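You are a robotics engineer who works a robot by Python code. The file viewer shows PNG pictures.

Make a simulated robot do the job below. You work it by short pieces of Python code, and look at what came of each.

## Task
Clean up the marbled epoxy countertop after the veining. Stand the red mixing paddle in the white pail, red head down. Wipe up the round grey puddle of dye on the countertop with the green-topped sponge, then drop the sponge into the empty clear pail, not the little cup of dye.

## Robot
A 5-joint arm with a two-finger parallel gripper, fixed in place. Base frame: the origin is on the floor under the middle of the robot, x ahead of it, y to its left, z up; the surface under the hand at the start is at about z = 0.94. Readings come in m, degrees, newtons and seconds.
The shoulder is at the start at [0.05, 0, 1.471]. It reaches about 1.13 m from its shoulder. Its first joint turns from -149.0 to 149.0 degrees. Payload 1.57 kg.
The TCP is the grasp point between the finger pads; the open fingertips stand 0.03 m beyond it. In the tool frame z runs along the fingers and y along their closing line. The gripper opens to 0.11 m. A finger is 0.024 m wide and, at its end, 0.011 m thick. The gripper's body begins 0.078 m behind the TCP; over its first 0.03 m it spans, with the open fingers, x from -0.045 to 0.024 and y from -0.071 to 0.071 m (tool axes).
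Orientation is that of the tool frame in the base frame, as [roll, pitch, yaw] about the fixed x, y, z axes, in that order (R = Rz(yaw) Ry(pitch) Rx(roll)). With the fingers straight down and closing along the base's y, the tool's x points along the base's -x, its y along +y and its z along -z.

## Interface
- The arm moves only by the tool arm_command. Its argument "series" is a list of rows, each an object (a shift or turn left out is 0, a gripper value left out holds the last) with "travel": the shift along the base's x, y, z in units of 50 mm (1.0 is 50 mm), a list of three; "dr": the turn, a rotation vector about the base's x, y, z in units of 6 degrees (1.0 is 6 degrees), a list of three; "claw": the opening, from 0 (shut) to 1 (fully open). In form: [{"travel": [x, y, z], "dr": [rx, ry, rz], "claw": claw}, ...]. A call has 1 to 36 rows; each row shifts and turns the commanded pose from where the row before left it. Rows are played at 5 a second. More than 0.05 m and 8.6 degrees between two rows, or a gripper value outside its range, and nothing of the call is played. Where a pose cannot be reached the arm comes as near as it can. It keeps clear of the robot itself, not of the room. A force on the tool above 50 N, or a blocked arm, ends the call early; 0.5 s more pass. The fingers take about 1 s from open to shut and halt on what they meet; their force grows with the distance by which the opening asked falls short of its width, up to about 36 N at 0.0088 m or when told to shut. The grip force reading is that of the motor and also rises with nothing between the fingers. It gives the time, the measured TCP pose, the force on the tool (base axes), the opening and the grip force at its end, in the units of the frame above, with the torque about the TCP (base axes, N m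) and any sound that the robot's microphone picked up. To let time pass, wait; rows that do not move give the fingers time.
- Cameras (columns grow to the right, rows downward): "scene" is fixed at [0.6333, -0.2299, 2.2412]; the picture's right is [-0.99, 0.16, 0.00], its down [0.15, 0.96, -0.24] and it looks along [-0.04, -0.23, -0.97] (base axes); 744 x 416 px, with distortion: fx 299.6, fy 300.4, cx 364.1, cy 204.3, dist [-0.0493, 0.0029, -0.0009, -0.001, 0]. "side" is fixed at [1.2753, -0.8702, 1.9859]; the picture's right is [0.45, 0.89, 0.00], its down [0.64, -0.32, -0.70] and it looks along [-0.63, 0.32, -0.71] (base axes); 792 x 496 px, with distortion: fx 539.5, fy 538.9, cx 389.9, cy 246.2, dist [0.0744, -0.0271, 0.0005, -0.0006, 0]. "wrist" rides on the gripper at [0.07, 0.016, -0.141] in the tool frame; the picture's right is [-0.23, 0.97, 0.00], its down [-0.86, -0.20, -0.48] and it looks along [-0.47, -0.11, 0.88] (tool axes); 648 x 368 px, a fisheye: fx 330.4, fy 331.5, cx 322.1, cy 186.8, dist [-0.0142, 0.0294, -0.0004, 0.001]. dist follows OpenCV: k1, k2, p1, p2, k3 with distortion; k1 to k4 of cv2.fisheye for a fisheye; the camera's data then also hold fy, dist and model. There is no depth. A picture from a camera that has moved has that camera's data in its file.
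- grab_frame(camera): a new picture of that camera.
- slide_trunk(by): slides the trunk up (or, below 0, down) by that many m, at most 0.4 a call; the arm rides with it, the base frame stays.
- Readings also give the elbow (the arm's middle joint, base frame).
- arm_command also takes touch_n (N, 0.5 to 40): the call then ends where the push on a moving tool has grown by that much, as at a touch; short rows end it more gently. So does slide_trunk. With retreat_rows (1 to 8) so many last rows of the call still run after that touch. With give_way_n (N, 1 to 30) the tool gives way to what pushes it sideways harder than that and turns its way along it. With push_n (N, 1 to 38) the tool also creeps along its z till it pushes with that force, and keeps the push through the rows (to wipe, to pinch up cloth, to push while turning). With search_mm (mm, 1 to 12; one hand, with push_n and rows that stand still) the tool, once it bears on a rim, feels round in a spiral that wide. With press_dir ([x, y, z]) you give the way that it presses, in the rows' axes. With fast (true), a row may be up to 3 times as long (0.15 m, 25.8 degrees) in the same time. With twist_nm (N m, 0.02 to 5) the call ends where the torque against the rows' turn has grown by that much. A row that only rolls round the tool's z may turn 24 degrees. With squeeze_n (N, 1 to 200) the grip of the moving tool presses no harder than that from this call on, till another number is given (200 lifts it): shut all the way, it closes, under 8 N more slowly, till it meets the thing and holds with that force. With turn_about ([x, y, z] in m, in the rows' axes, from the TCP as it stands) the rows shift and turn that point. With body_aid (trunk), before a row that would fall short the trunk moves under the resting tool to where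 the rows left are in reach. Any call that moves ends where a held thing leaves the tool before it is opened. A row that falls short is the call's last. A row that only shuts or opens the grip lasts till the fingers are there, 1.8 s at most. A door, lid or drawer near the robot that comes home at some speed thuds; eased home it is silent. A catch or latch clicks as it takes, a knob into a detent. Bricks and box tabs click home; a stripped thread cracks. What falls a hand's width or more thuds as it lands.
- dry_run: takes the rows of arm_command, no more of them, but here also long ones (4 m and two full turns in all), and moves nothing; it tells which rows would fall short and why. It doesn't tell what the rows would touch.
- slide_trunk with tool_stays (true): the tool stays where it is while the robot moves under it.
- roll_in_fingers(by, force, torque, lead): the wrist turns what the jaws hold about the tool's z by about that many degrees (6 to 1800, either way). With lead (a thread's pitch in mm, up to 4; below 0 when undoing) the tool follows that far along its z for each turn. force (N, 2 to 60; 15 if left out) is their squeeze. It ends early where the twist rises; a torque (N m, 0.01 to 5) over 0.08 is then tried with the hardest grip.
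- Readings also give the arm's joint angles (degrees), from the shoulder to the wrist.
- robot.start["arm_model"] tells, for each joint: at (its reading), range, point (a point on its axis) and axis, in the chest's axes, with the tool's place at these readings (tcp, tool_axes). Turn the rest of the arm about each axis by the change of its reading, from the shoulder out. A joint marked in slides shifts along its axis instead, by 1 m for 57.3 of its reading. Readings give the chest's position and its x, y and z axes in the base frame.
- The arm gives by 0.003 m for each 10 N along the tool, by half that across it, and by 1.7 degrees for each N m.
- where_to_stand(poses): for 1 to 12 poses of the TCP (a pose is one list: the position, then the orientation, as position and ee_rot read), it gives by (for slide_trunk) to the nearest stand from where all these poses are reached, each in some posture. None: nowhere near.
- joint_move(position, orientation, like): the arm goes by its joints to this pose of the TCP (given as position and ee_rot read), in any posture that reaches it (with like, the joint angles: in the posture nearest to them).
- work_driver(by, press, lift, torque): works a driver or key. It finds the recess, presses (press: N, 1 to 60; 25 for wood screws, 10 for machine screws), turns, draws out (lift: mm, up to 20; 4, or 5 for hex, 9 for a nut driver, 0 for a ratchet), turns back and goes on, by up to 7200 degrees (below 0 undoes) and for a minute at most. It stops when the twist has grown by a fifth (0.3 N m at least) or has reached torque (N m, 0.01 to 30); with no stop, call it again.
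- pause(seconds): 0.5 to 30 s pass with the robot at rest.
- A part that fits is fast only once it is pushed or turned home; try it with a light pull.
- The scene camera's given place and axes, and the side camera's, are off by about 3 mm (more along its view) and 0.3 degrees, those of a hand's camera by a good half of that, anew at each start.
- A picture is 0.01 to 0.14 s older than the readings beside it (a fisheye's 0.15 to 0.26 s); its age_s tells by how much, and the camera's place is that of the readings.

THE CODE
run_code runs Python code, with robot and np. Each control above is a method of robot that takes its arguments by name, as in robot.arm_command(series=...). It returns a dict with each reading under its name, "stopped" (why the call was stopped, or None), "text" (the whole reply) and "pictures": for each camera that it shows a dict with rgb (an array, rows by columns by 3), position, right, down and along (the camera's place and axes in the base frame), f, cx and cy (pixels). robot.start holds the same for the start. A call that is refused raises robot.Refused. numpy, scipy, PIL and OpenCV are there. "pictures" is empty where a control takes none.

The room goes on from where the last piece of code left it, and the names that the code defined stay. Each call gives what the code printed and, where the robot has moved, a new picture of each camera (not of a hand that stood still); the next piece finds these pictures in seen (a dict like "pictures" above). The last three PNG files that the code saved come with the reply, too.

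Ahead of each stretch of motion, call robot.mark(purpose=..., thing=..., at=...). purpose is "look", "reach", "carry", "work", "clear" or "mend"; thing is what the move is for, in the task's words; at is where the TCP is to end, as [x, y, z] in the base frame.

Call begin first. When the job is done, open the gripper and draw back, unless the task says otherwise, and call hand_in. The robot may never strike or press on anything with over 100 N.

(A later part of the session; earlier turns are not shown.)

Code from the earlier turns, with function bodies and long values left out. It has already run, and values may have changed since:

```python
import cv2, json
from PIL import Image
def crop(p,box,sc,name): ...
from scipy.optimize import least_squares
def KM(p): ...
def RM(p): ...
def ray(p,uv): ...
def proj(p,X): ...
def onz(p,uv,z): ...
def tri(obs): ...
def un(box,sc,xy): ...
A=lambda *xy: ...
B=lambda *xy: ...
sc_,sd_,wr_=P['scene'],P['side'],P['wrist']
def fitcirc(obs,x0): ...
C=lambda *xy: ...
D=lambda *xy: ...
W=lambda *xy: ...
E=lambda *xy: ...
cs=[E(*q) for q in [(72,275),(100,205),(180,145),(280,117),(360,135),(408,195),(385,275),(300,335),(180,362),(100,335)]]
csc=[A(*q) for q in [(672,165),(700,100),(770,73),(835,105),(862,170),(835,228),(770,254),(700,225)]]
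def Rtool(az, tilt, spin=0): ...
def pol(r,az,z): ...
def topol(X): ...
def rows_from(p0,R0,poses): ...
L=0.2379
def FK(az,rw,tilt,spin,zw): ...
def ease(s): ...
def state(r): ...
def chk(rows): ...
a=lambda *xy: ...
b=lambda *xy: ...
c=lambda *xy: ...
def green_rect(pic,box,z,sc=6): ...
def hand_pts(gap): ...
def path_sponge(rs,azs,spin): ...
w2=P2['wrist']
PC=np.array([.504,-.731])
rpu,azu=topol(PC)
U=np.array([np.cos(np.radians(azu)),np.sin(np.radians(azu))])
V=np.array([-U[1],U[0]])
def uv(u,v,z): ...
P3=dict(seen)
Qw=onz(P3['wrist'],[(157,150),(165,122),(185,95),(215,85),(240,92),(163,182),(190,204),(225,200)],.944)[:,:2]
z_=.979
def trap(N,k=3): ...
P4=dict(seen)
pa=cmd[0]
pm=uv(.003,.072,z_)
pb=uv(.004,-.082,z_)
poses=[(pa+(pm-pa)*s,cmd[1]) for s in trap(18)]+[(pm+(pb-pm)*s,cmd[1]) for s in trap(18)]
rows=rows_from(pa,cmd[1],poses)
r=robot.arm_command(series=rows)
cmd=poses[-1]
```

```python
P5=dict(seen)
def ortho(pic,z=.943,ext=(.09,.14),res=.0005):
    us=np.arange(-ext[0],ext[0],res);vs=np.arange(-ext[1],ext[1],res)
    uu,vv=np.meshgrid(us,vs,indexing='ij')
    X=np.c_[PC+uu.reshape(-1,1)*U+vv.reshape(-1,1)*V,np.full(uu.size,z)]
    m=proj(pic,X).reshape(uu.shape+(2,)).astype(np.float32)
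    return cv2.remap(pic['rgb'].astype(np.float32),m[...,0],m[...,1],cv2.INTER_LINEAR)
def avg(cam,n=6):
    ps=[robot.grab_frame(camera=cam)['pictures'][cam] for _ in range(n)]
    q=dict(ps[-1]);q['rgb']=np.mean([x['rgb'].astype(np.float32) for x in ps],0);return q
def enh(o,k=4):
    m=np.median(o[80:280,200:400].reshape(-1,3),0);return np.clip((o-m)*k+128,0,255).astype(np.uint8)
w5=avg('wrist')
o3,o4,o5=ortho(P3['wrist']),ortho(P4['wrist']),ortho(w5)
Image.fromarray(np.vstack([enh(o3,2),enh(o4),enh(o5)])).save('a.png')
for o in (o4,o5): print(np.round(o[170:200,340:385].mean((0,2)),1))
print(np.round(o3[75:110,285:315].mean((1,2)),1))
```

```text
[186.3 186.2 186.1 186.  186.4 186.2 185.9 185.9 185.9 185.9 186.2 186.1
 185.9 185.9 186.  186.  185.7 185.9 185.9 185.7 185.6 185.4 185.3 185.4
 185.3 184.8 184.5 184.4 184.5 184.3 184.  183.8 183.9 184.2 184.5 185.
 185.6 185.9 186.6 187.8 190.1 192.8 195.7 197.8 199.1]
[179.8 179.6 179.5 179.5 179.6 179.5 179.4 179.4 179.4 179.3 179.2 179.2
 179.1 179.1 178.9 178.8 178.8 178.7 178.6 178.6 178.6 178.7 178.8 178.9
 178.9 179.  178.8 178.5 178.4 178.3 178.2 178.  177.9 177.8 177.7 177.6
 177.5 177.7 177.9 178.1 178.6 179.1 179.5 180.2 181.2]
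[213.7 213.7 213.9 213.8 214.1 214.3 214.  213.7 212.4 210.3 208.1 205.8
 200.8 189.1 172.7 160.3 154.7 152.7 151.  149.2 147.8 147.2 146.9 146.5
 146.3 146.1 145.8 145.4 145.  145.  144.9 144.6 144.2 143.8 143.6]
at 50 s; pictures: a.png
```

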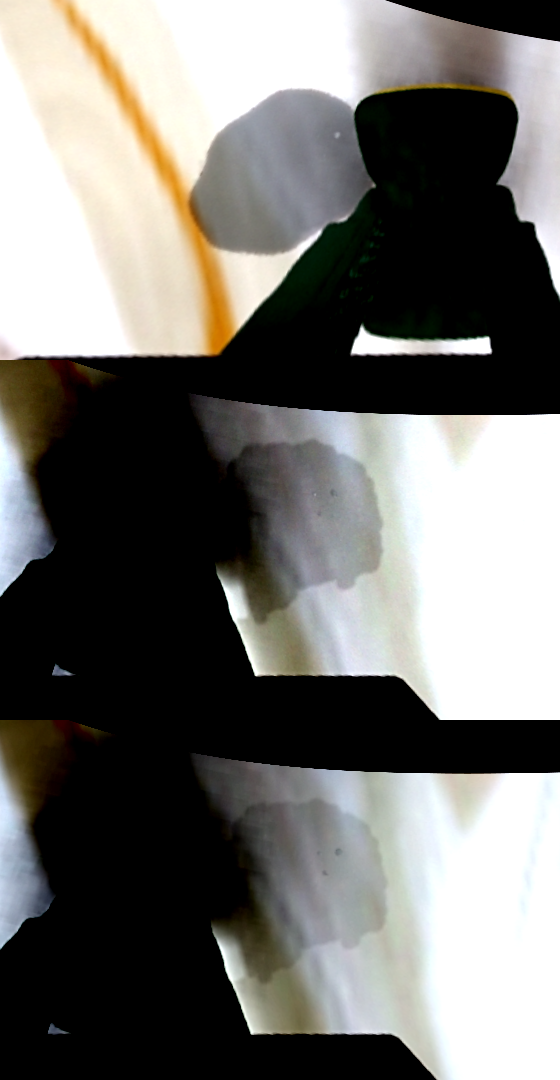

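```python
pa=cmd[0];poses=[]
for i,s in enumerate(trap(18)):
    poses.append((uv(.004-.010*ease((i+1)/4),-.082+.156*s,z_),cmd[1]))
for i,s in enumerate(trap(18)):
    poses.append((uv(-.006+.017*ease((i+1)/7),.074-.16*s,z_),cmd[1]))
robot.mark(purpose='work',thing='grey puddle of dye',at=[float(x) for x in poses[-1][0]])
rows=rows_from(pa,cmd[1],poses)
r=robot.arm_command(series=rows);print(r['text']);cmd=poses[-1]
w6=avg('wrist');o6=ortho(w6)
s6=avg('side')
Image.fromarray(np.vstack([enh(o5),enh(o6),enh(ortho(s6,.949))])).save('a.png')
for o in (o4,o5,o6): print(np.round(o[170:200,366:406:2].mean((0,2)),1))
```

```text
clock: 57.6
position: [0.4385, -0.7848, 0.9797]
ee_rot: [179.7, 0.3, 122.0]
contact_force: [3.1, 2.0, 5.9]
wrist_torque: [0.08, -0.1, -0.01]
finger_gap: 0.0368
finger_force: 9.6
joint angles: [63.8, 0.0, 0.0, 20.4, 0.4, -89.8, -5.8]
elbow: [0.3923, -0.6957, 1.2138]
joints allow a turn about the tool's z of: [170.0, -160.0]
trunk travel left (down, up): [-0.712, 0.258]
chest position: [-0.0013, 0.0001, 1.2162]
chest axes: [[1.0, 0.0, 0.0002], [0.0, 1.0, -0.0005], [-0.0002, 0.0005, 1.0]]
[184.5 184.5 184.  183.9 184.5 185.6 186.6 190.1 195.7 199.1 199.7 199.6
 199.8 200.5 200.6 201.1 201.4 202.  202.8 203.4]
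[178.8 178.4 178.2 177.9 177.7 177.5 177.9 178.6 179.5 181.2 184.5 187.2
 188.3 188.6 188.6 188.6 189.  189.3 189.6 189.9]
[183.4 183.4 183.2 182.7 183.  183.6 184.4 185.8 187.6 189.4 190.  190.1
 190.3 190.5 190.8 191.  191.2 191.4 191.7 192.1]
at 58 s; pictures: scene, wrist, side, a.png
```

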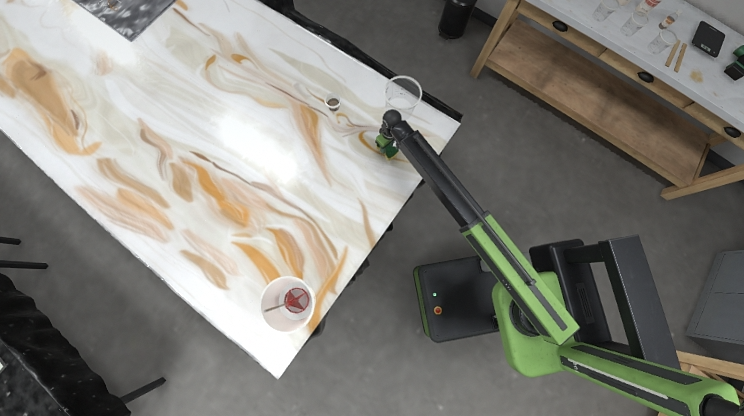

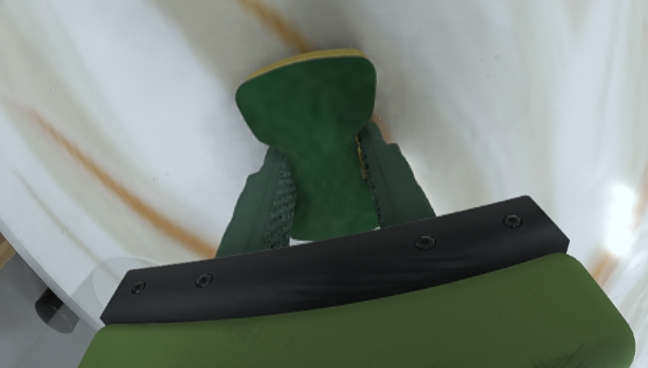

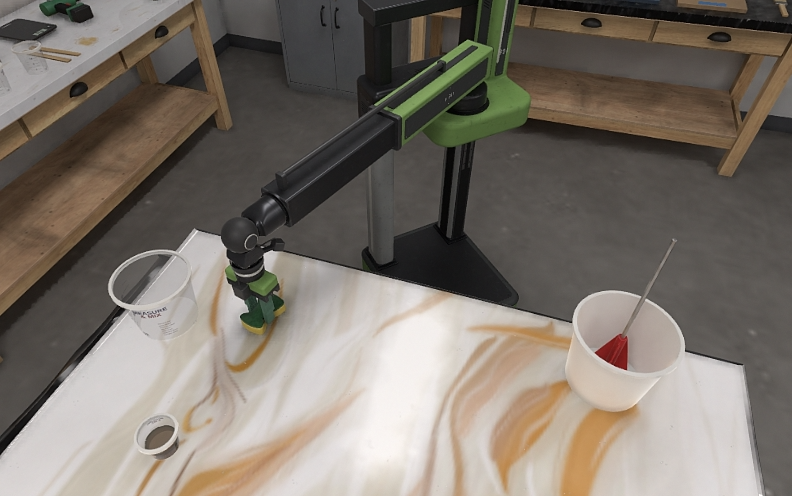

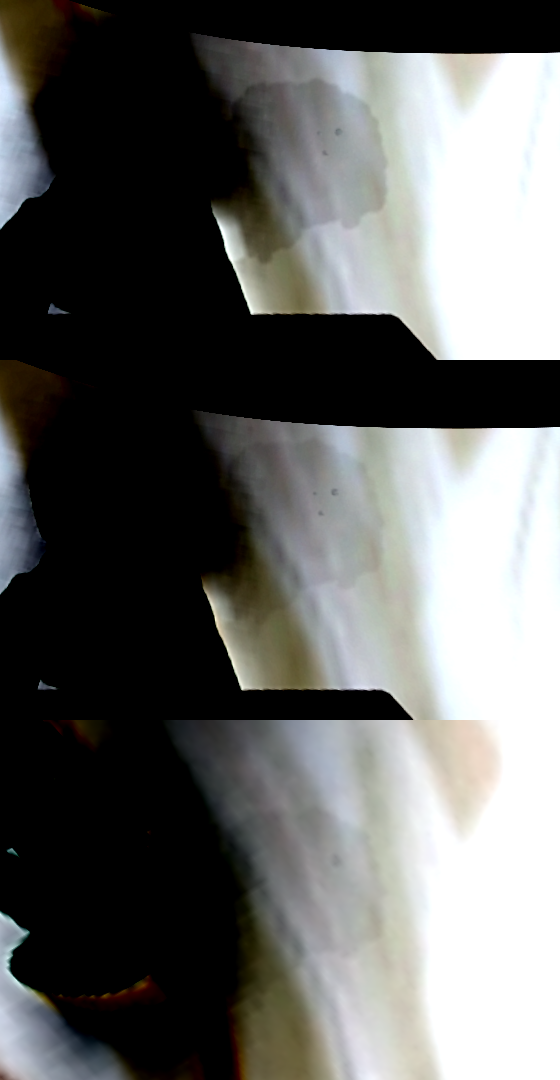

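```python
r=robot.pause(seconds=4);print(r['clock'],r['contact_force'])
w7=avg('wrist',8);o7=ortho(w7)
for o in (o6,o7): print(np.round(o[170:200,366:406:2].mean((0,2)),1))
ratio=cv2.GaussianBlur(o7.mean(2),(0,0),2)/(cv2.GaussianBlur(o6.mean(2),(0,0),2)+1e-3)
ref=np.median(ratio[240:300,300:450]);print(ref,np.median(ratio[110:200,280:360])/ref)
Image.fromarray(np.vstack([enh(o7),np.repeat(np.clip((ratio/ref-1)*6000+128,0,255).astype(np.uint8)[...,None],3,2)])).save('a.png')
```

```text
61.6 [2.7, 2.5, 6.2]
[183.4 183.4 183.2 182.7 183.  183.6 184.4 185.8 187.6 189.4 190.  190.1
 190.3 190.5 190.8 191.  191.2 191.4 191.7 192.1]
[190.5 190.3 189.8 189.4 189.  189.  189.5 190.3 191.3 192.7 194.1 195.
 195.4 195.4 195.5 195.7 195.8 196.  195.9 196.2]
1.0228364 1.0086675
at 62 s; pictures: scene, wrist, side, a.png
```

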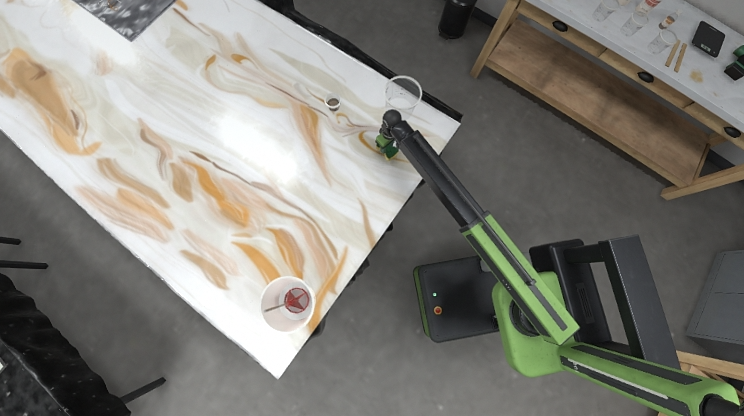

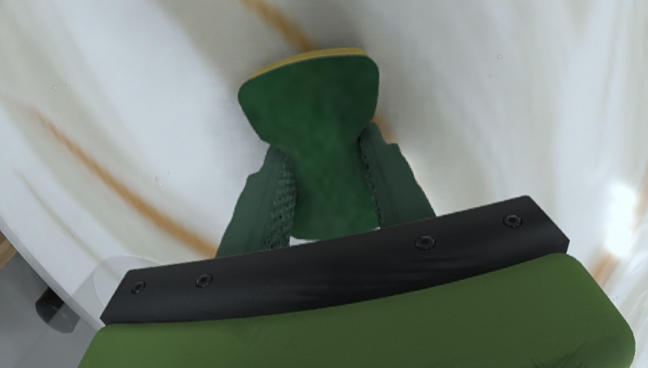

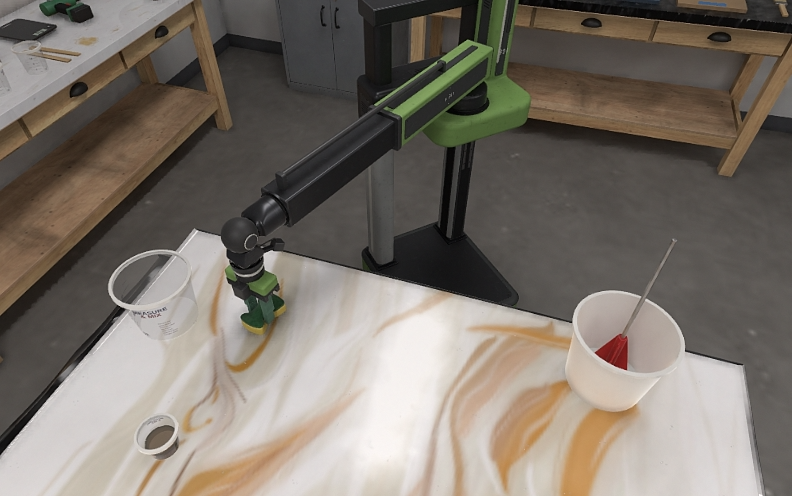

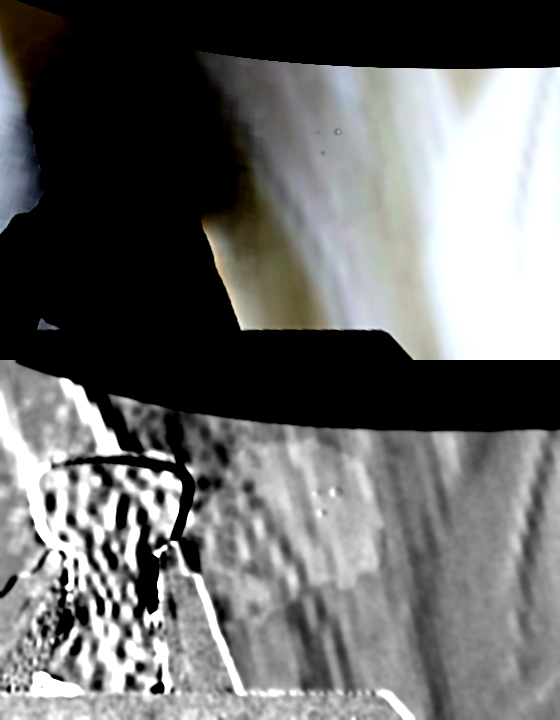

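```python
rc,azc=topol([.340,-.978]);rwc=.892;tc=np.degrees(np.arcsin((rc-.007-rwc)/L));print(rc,azc,tc)
robot.mark(purpose='carry',thing='green-topped sponge',at=[float(x) for x in pol(rc-.007,azc,1.07)])
r=robot.slide_trunk(by=0.172);print(r['text'])
assert not r['stopped'] and r['finger_force']>4
z_=r['position'][2];zw3=z_+L
ra,aza=topol(cmd[0]);spa=aza-azu
N=11;poses=[]
for i in range(1,N+1):
    s=ease(i/N);poses.append(FK(aza+(azc-aza)*s,ra+(rwc-ra)*s,tc*s,spa*(1-s),zw3))
rows=rows_from(np.r_[cmd[0][:2],z_],cmd[1],poses);print(chk(rows))
d=robot.dry_run(series=rows)['text'];print(d)
if 'every row' in d:
    r=robot.arm_command(series=rows);print(r['text']);cmd=poses[-1]
```

```text
1.0193337922388328 -73.48865247216779 30.385581554220405
clock: 64.0
position: [0.4363, -0.7865, 1.1505]
ee_rot: [179.9, 0.2, 122.0]
contact_force: [0.8, 0.5, -0.1]
wrist_torque: [0.03, 0.0, 0.0]
finger_gap: 0.0365
finger_force: 8.3
joint angles: [63.9, 0.0, 0.0, 20.4, 0.0, -89.8, -5.8]
elbow: [0.3887, -0.6954, 1.3895]
trunk travel left (down, up): [-0.884, 0.086]
chest position: [0.0007, -0.0008, 1.3874]
chest axes: [[1.0, 0.0, 0.0001], [0.0, 1.0, 0.0], [-0.0001, 0.0, 1.0]]
(np.float64(0.02915645554728405), np.float64(4.621036630844115))
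every row is in reach
clock: 66.5
position: [0.3382, -0.9723, 1.1827]
ee_rot: [179.7, 30.5, 106.3]
contact_force: [0.4, 0.2, -0.2]
wrist_torque: [0.07, 0.02, 0.0]
finger_gap: 0.0365
finger_force: 8.1
joint angles: [73.5, 0.0, 0.0, 21.4, 0.3, -59.5, 0.0]
elbow: [0.2781, -0.7613, 1.3907]
joints allow a turn about the tool's z of: [170.0, -170.0]
trunk travel left (down, up): [-0.884, 0.086]
chest position: [0.001, -0.0008, 1.3881]
chest axes: [[1.0, 0.0, 0.0003], [0.0, 1.0, 0.0001], [-0.0003, -0.0001, 1.0]]
at 67 s; pictures: scene, wrist, side
```

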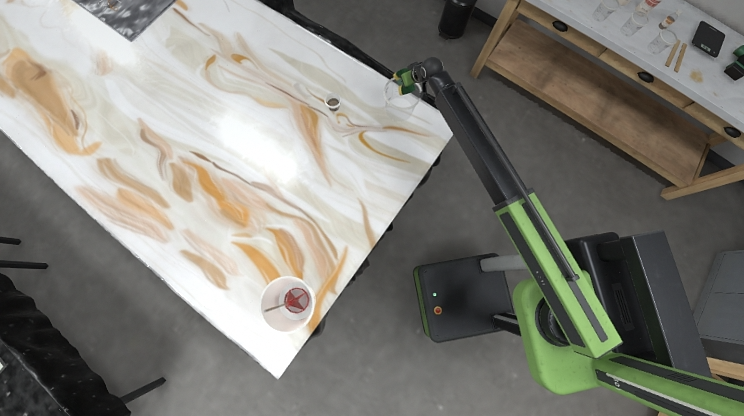

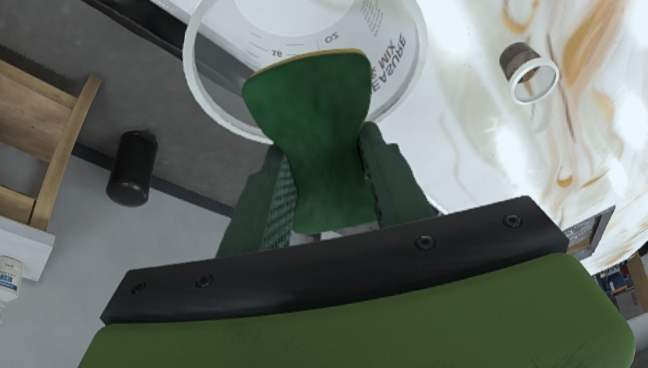

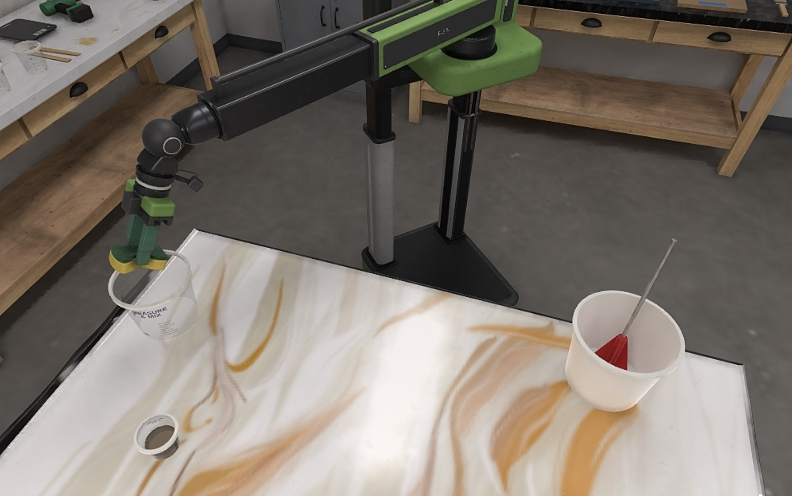

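```python
w8=seen['wrist'];s8=avg('side')
wp=[(197,8),(183,50),(190,90),(220,124),(262,143),(395,110),(420,75),(428,40),(418,3)]
print(fitcirc([(w8,wp),(sd_,cs),(sc_,csc)],[.34,-.98,1.09,.087]))
Q=onz(w8,wp,1.085)[:,:2];f=least_squares(lambda x:np.hypot(*(Q-x[:2]).T)-x[2],[.34,-.98,.087]);print(f.x,np.abs(f.fun).max())
p,R=state(r);print('sponge centre',p+R.apply([.006,0,.024]))
Image.fromarray(np.vstack([enh(ortho(sd_,.949),3),enh(ortho(s8,.949),3)])).save('a.png')
```

```text
(array([ 0.3397, -0.9798,  1.0893,  0.0859]), np.float64(0.007033655782503687))
[ 0.3407 -0.9828  0.0864] 0.0007419796349120572
sponge centre [ 0.3403 -0.979   1.159 ]
at 67 s; pictures: a.png
```

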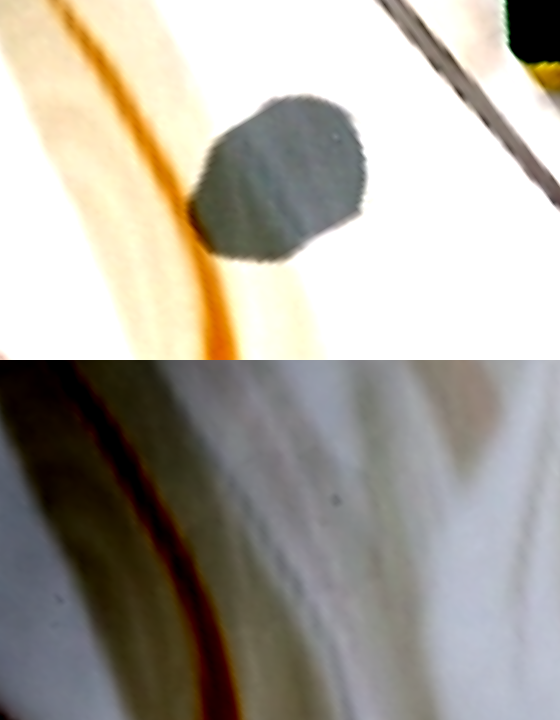

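```python
r=robot.slide_trunk(by=-0.112);print(r['text'])
assert not r['stopped']
robot.mark(purpose='clear',thing='green-topped sponge',at=[0.338,-0.972,1.23])
r=robot.arm_command(series=[{'claw':c_} for c_ in (.48,.64,.76,.76)]);print(r['text'])
```

```text
clock: 68.2
position: [0.3383, -0.9716, 1.0709]
ee_rot: [179.7, 30.5, 106.3]
contact_force: [0.0, -0.3, -0.5]
wrist_torque: [0.02, 0.0, 0.03]
finger_gap: 0.0365
finger_force: 8.9
joint angles: [73.5, 0.0, 0.0, 21.4, 0.2, -59.5, 0.0]
elbow: [0.2758, -0.7591, 1.2754]
trunk travel left (down, up): [-0.772, 0.198]
chest position: [-0.0006, 0.0001, 1.2774]
chest axes: [[1.0, 0.0, 0.0002], [0.0, 1.0, 0.0], [-0.0002, 0.0, 1.0]]
clock: 69.8
position: [0.3379, -0.9718, 1.071]
ee_rot: [179.7, 30.4, 106.2]
contact_force: [0.3, 0.4, -0.2]
mean force: [-0.06, -0.04, -0.03]
wrist_torque: [0.02, -0.01, 0.0]
finger_gap: 0.0838
finger_force: 0.0
joint angles: [73.6, 0.0, 0.0, 21.4, 0.3, -59.6, -0.1]
elbow: [0.2772, -0.7601, 1.2756]
joints allow a turn about the tool's z of: [170.0, -170.0]
trunk travel left (down, up): [-0.772, 0.198]
chest position: [-0.0005, 0.0, 1.2778]
chest axes: [[1.0, 0.0, 0.0002], [0.0, 1.0, 0.0], [-0.0002, 0.0, 1.0]]
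at 70 s; pictures: scene, wrist, side
```

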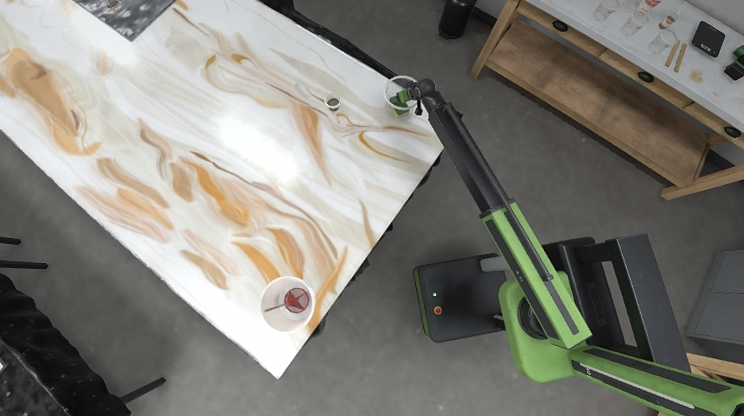

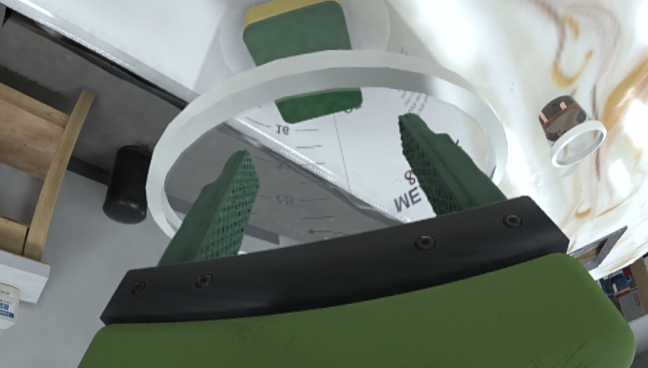

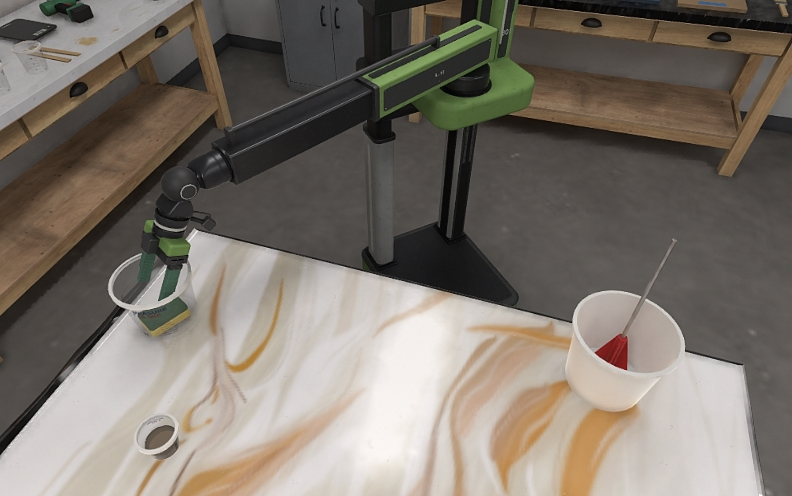

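```python
r=robot.slide_trunk(by=0.16);print(r['text'])
s9=avg('side',3);c9=avg('scene',3)
Image.fromarray(np.vstack([sd_['rgb'][220:480,90:710],s9['rgb'][220:480,90:710].astype(np.uint8)])).resize((1240,1040),Image.BICUBIC).save('a.png')
print(tri([(sc_,(264,311)),(sd_,(674,241))]))
```

```text
clock: 72.0
position: [0.3373, -0.9728, 1.2323]
ee_rot: [179.7, 30.3, 106.2]
contact_force: [0.5, -0.2, -0.1]
wrist_torque: [0.01, 0.03, -0.02]
finger_gap: 0.0838
finger_force: 0.0
joint angles: [73.6, 0.0, 0.0, 21.4, 0.2, -59.7, 0.0]
elbow: [0.2755, -0.761, 1.4369]
trunk travel left (down, up): [-0.932, 0.038]
chest position: [-0.0006, -0.0004, 1.436]
chest axes: [[1.0, 0.0, 0.0002], [0.0, 1.0, 0.0], [-0.0002, 0.0, 1.0]]
(array([ 0.9249, -0.1826,  1.3651]), [array([-0.1,  0.1]), array([-0.4, -0. ])])
at 72 s; pictures: scene, wrist, side, a.png
```

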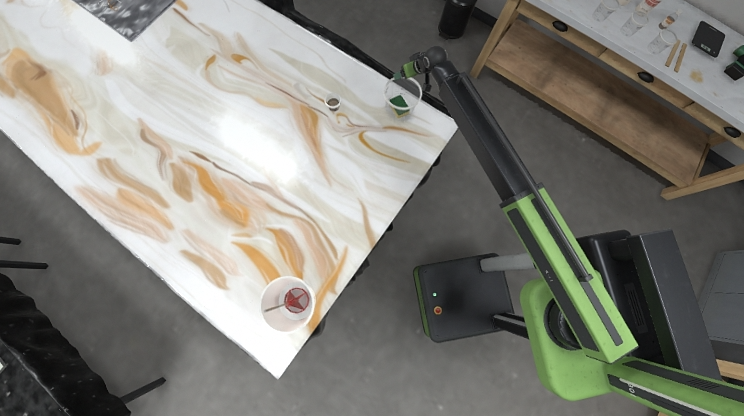

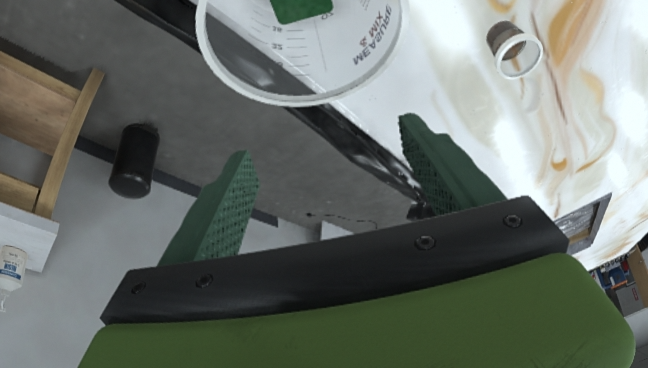

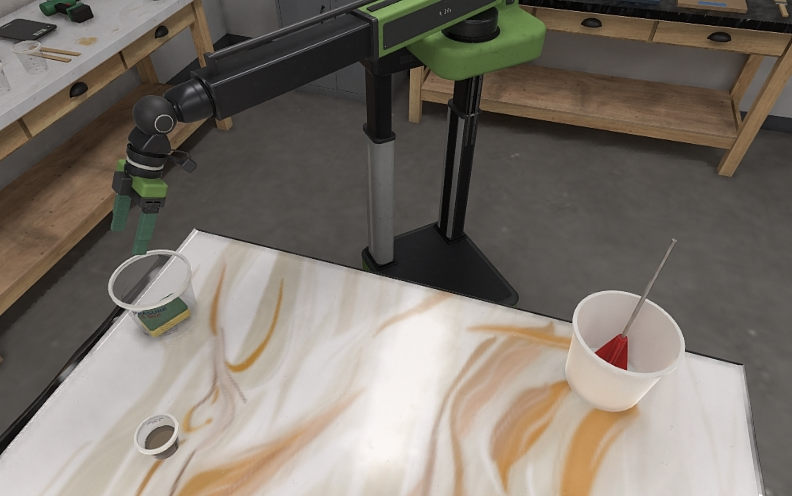

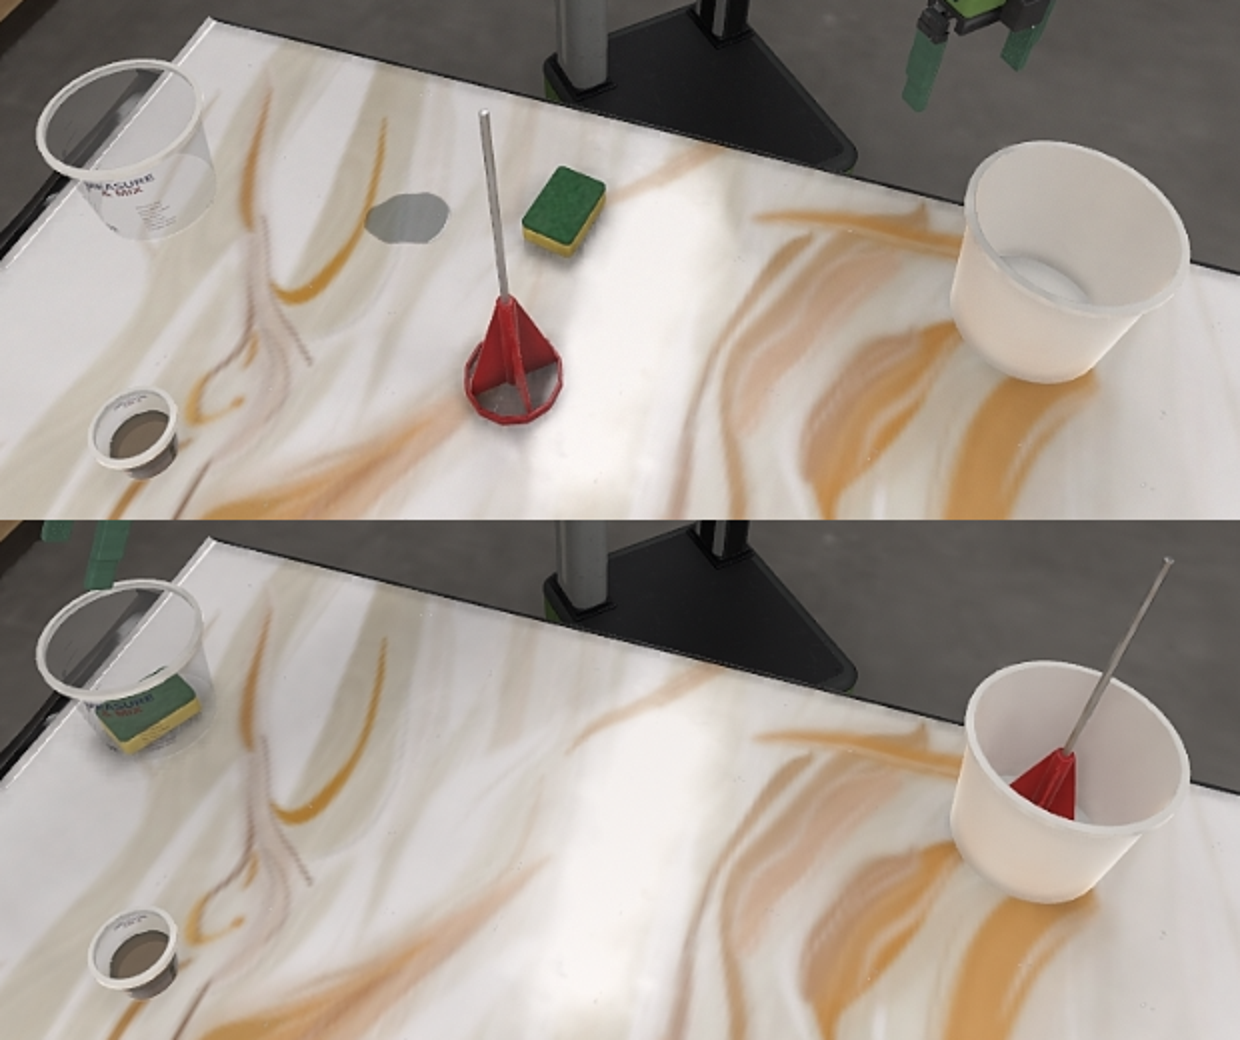

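Request:
hand_in()

```text
Handed in.
```

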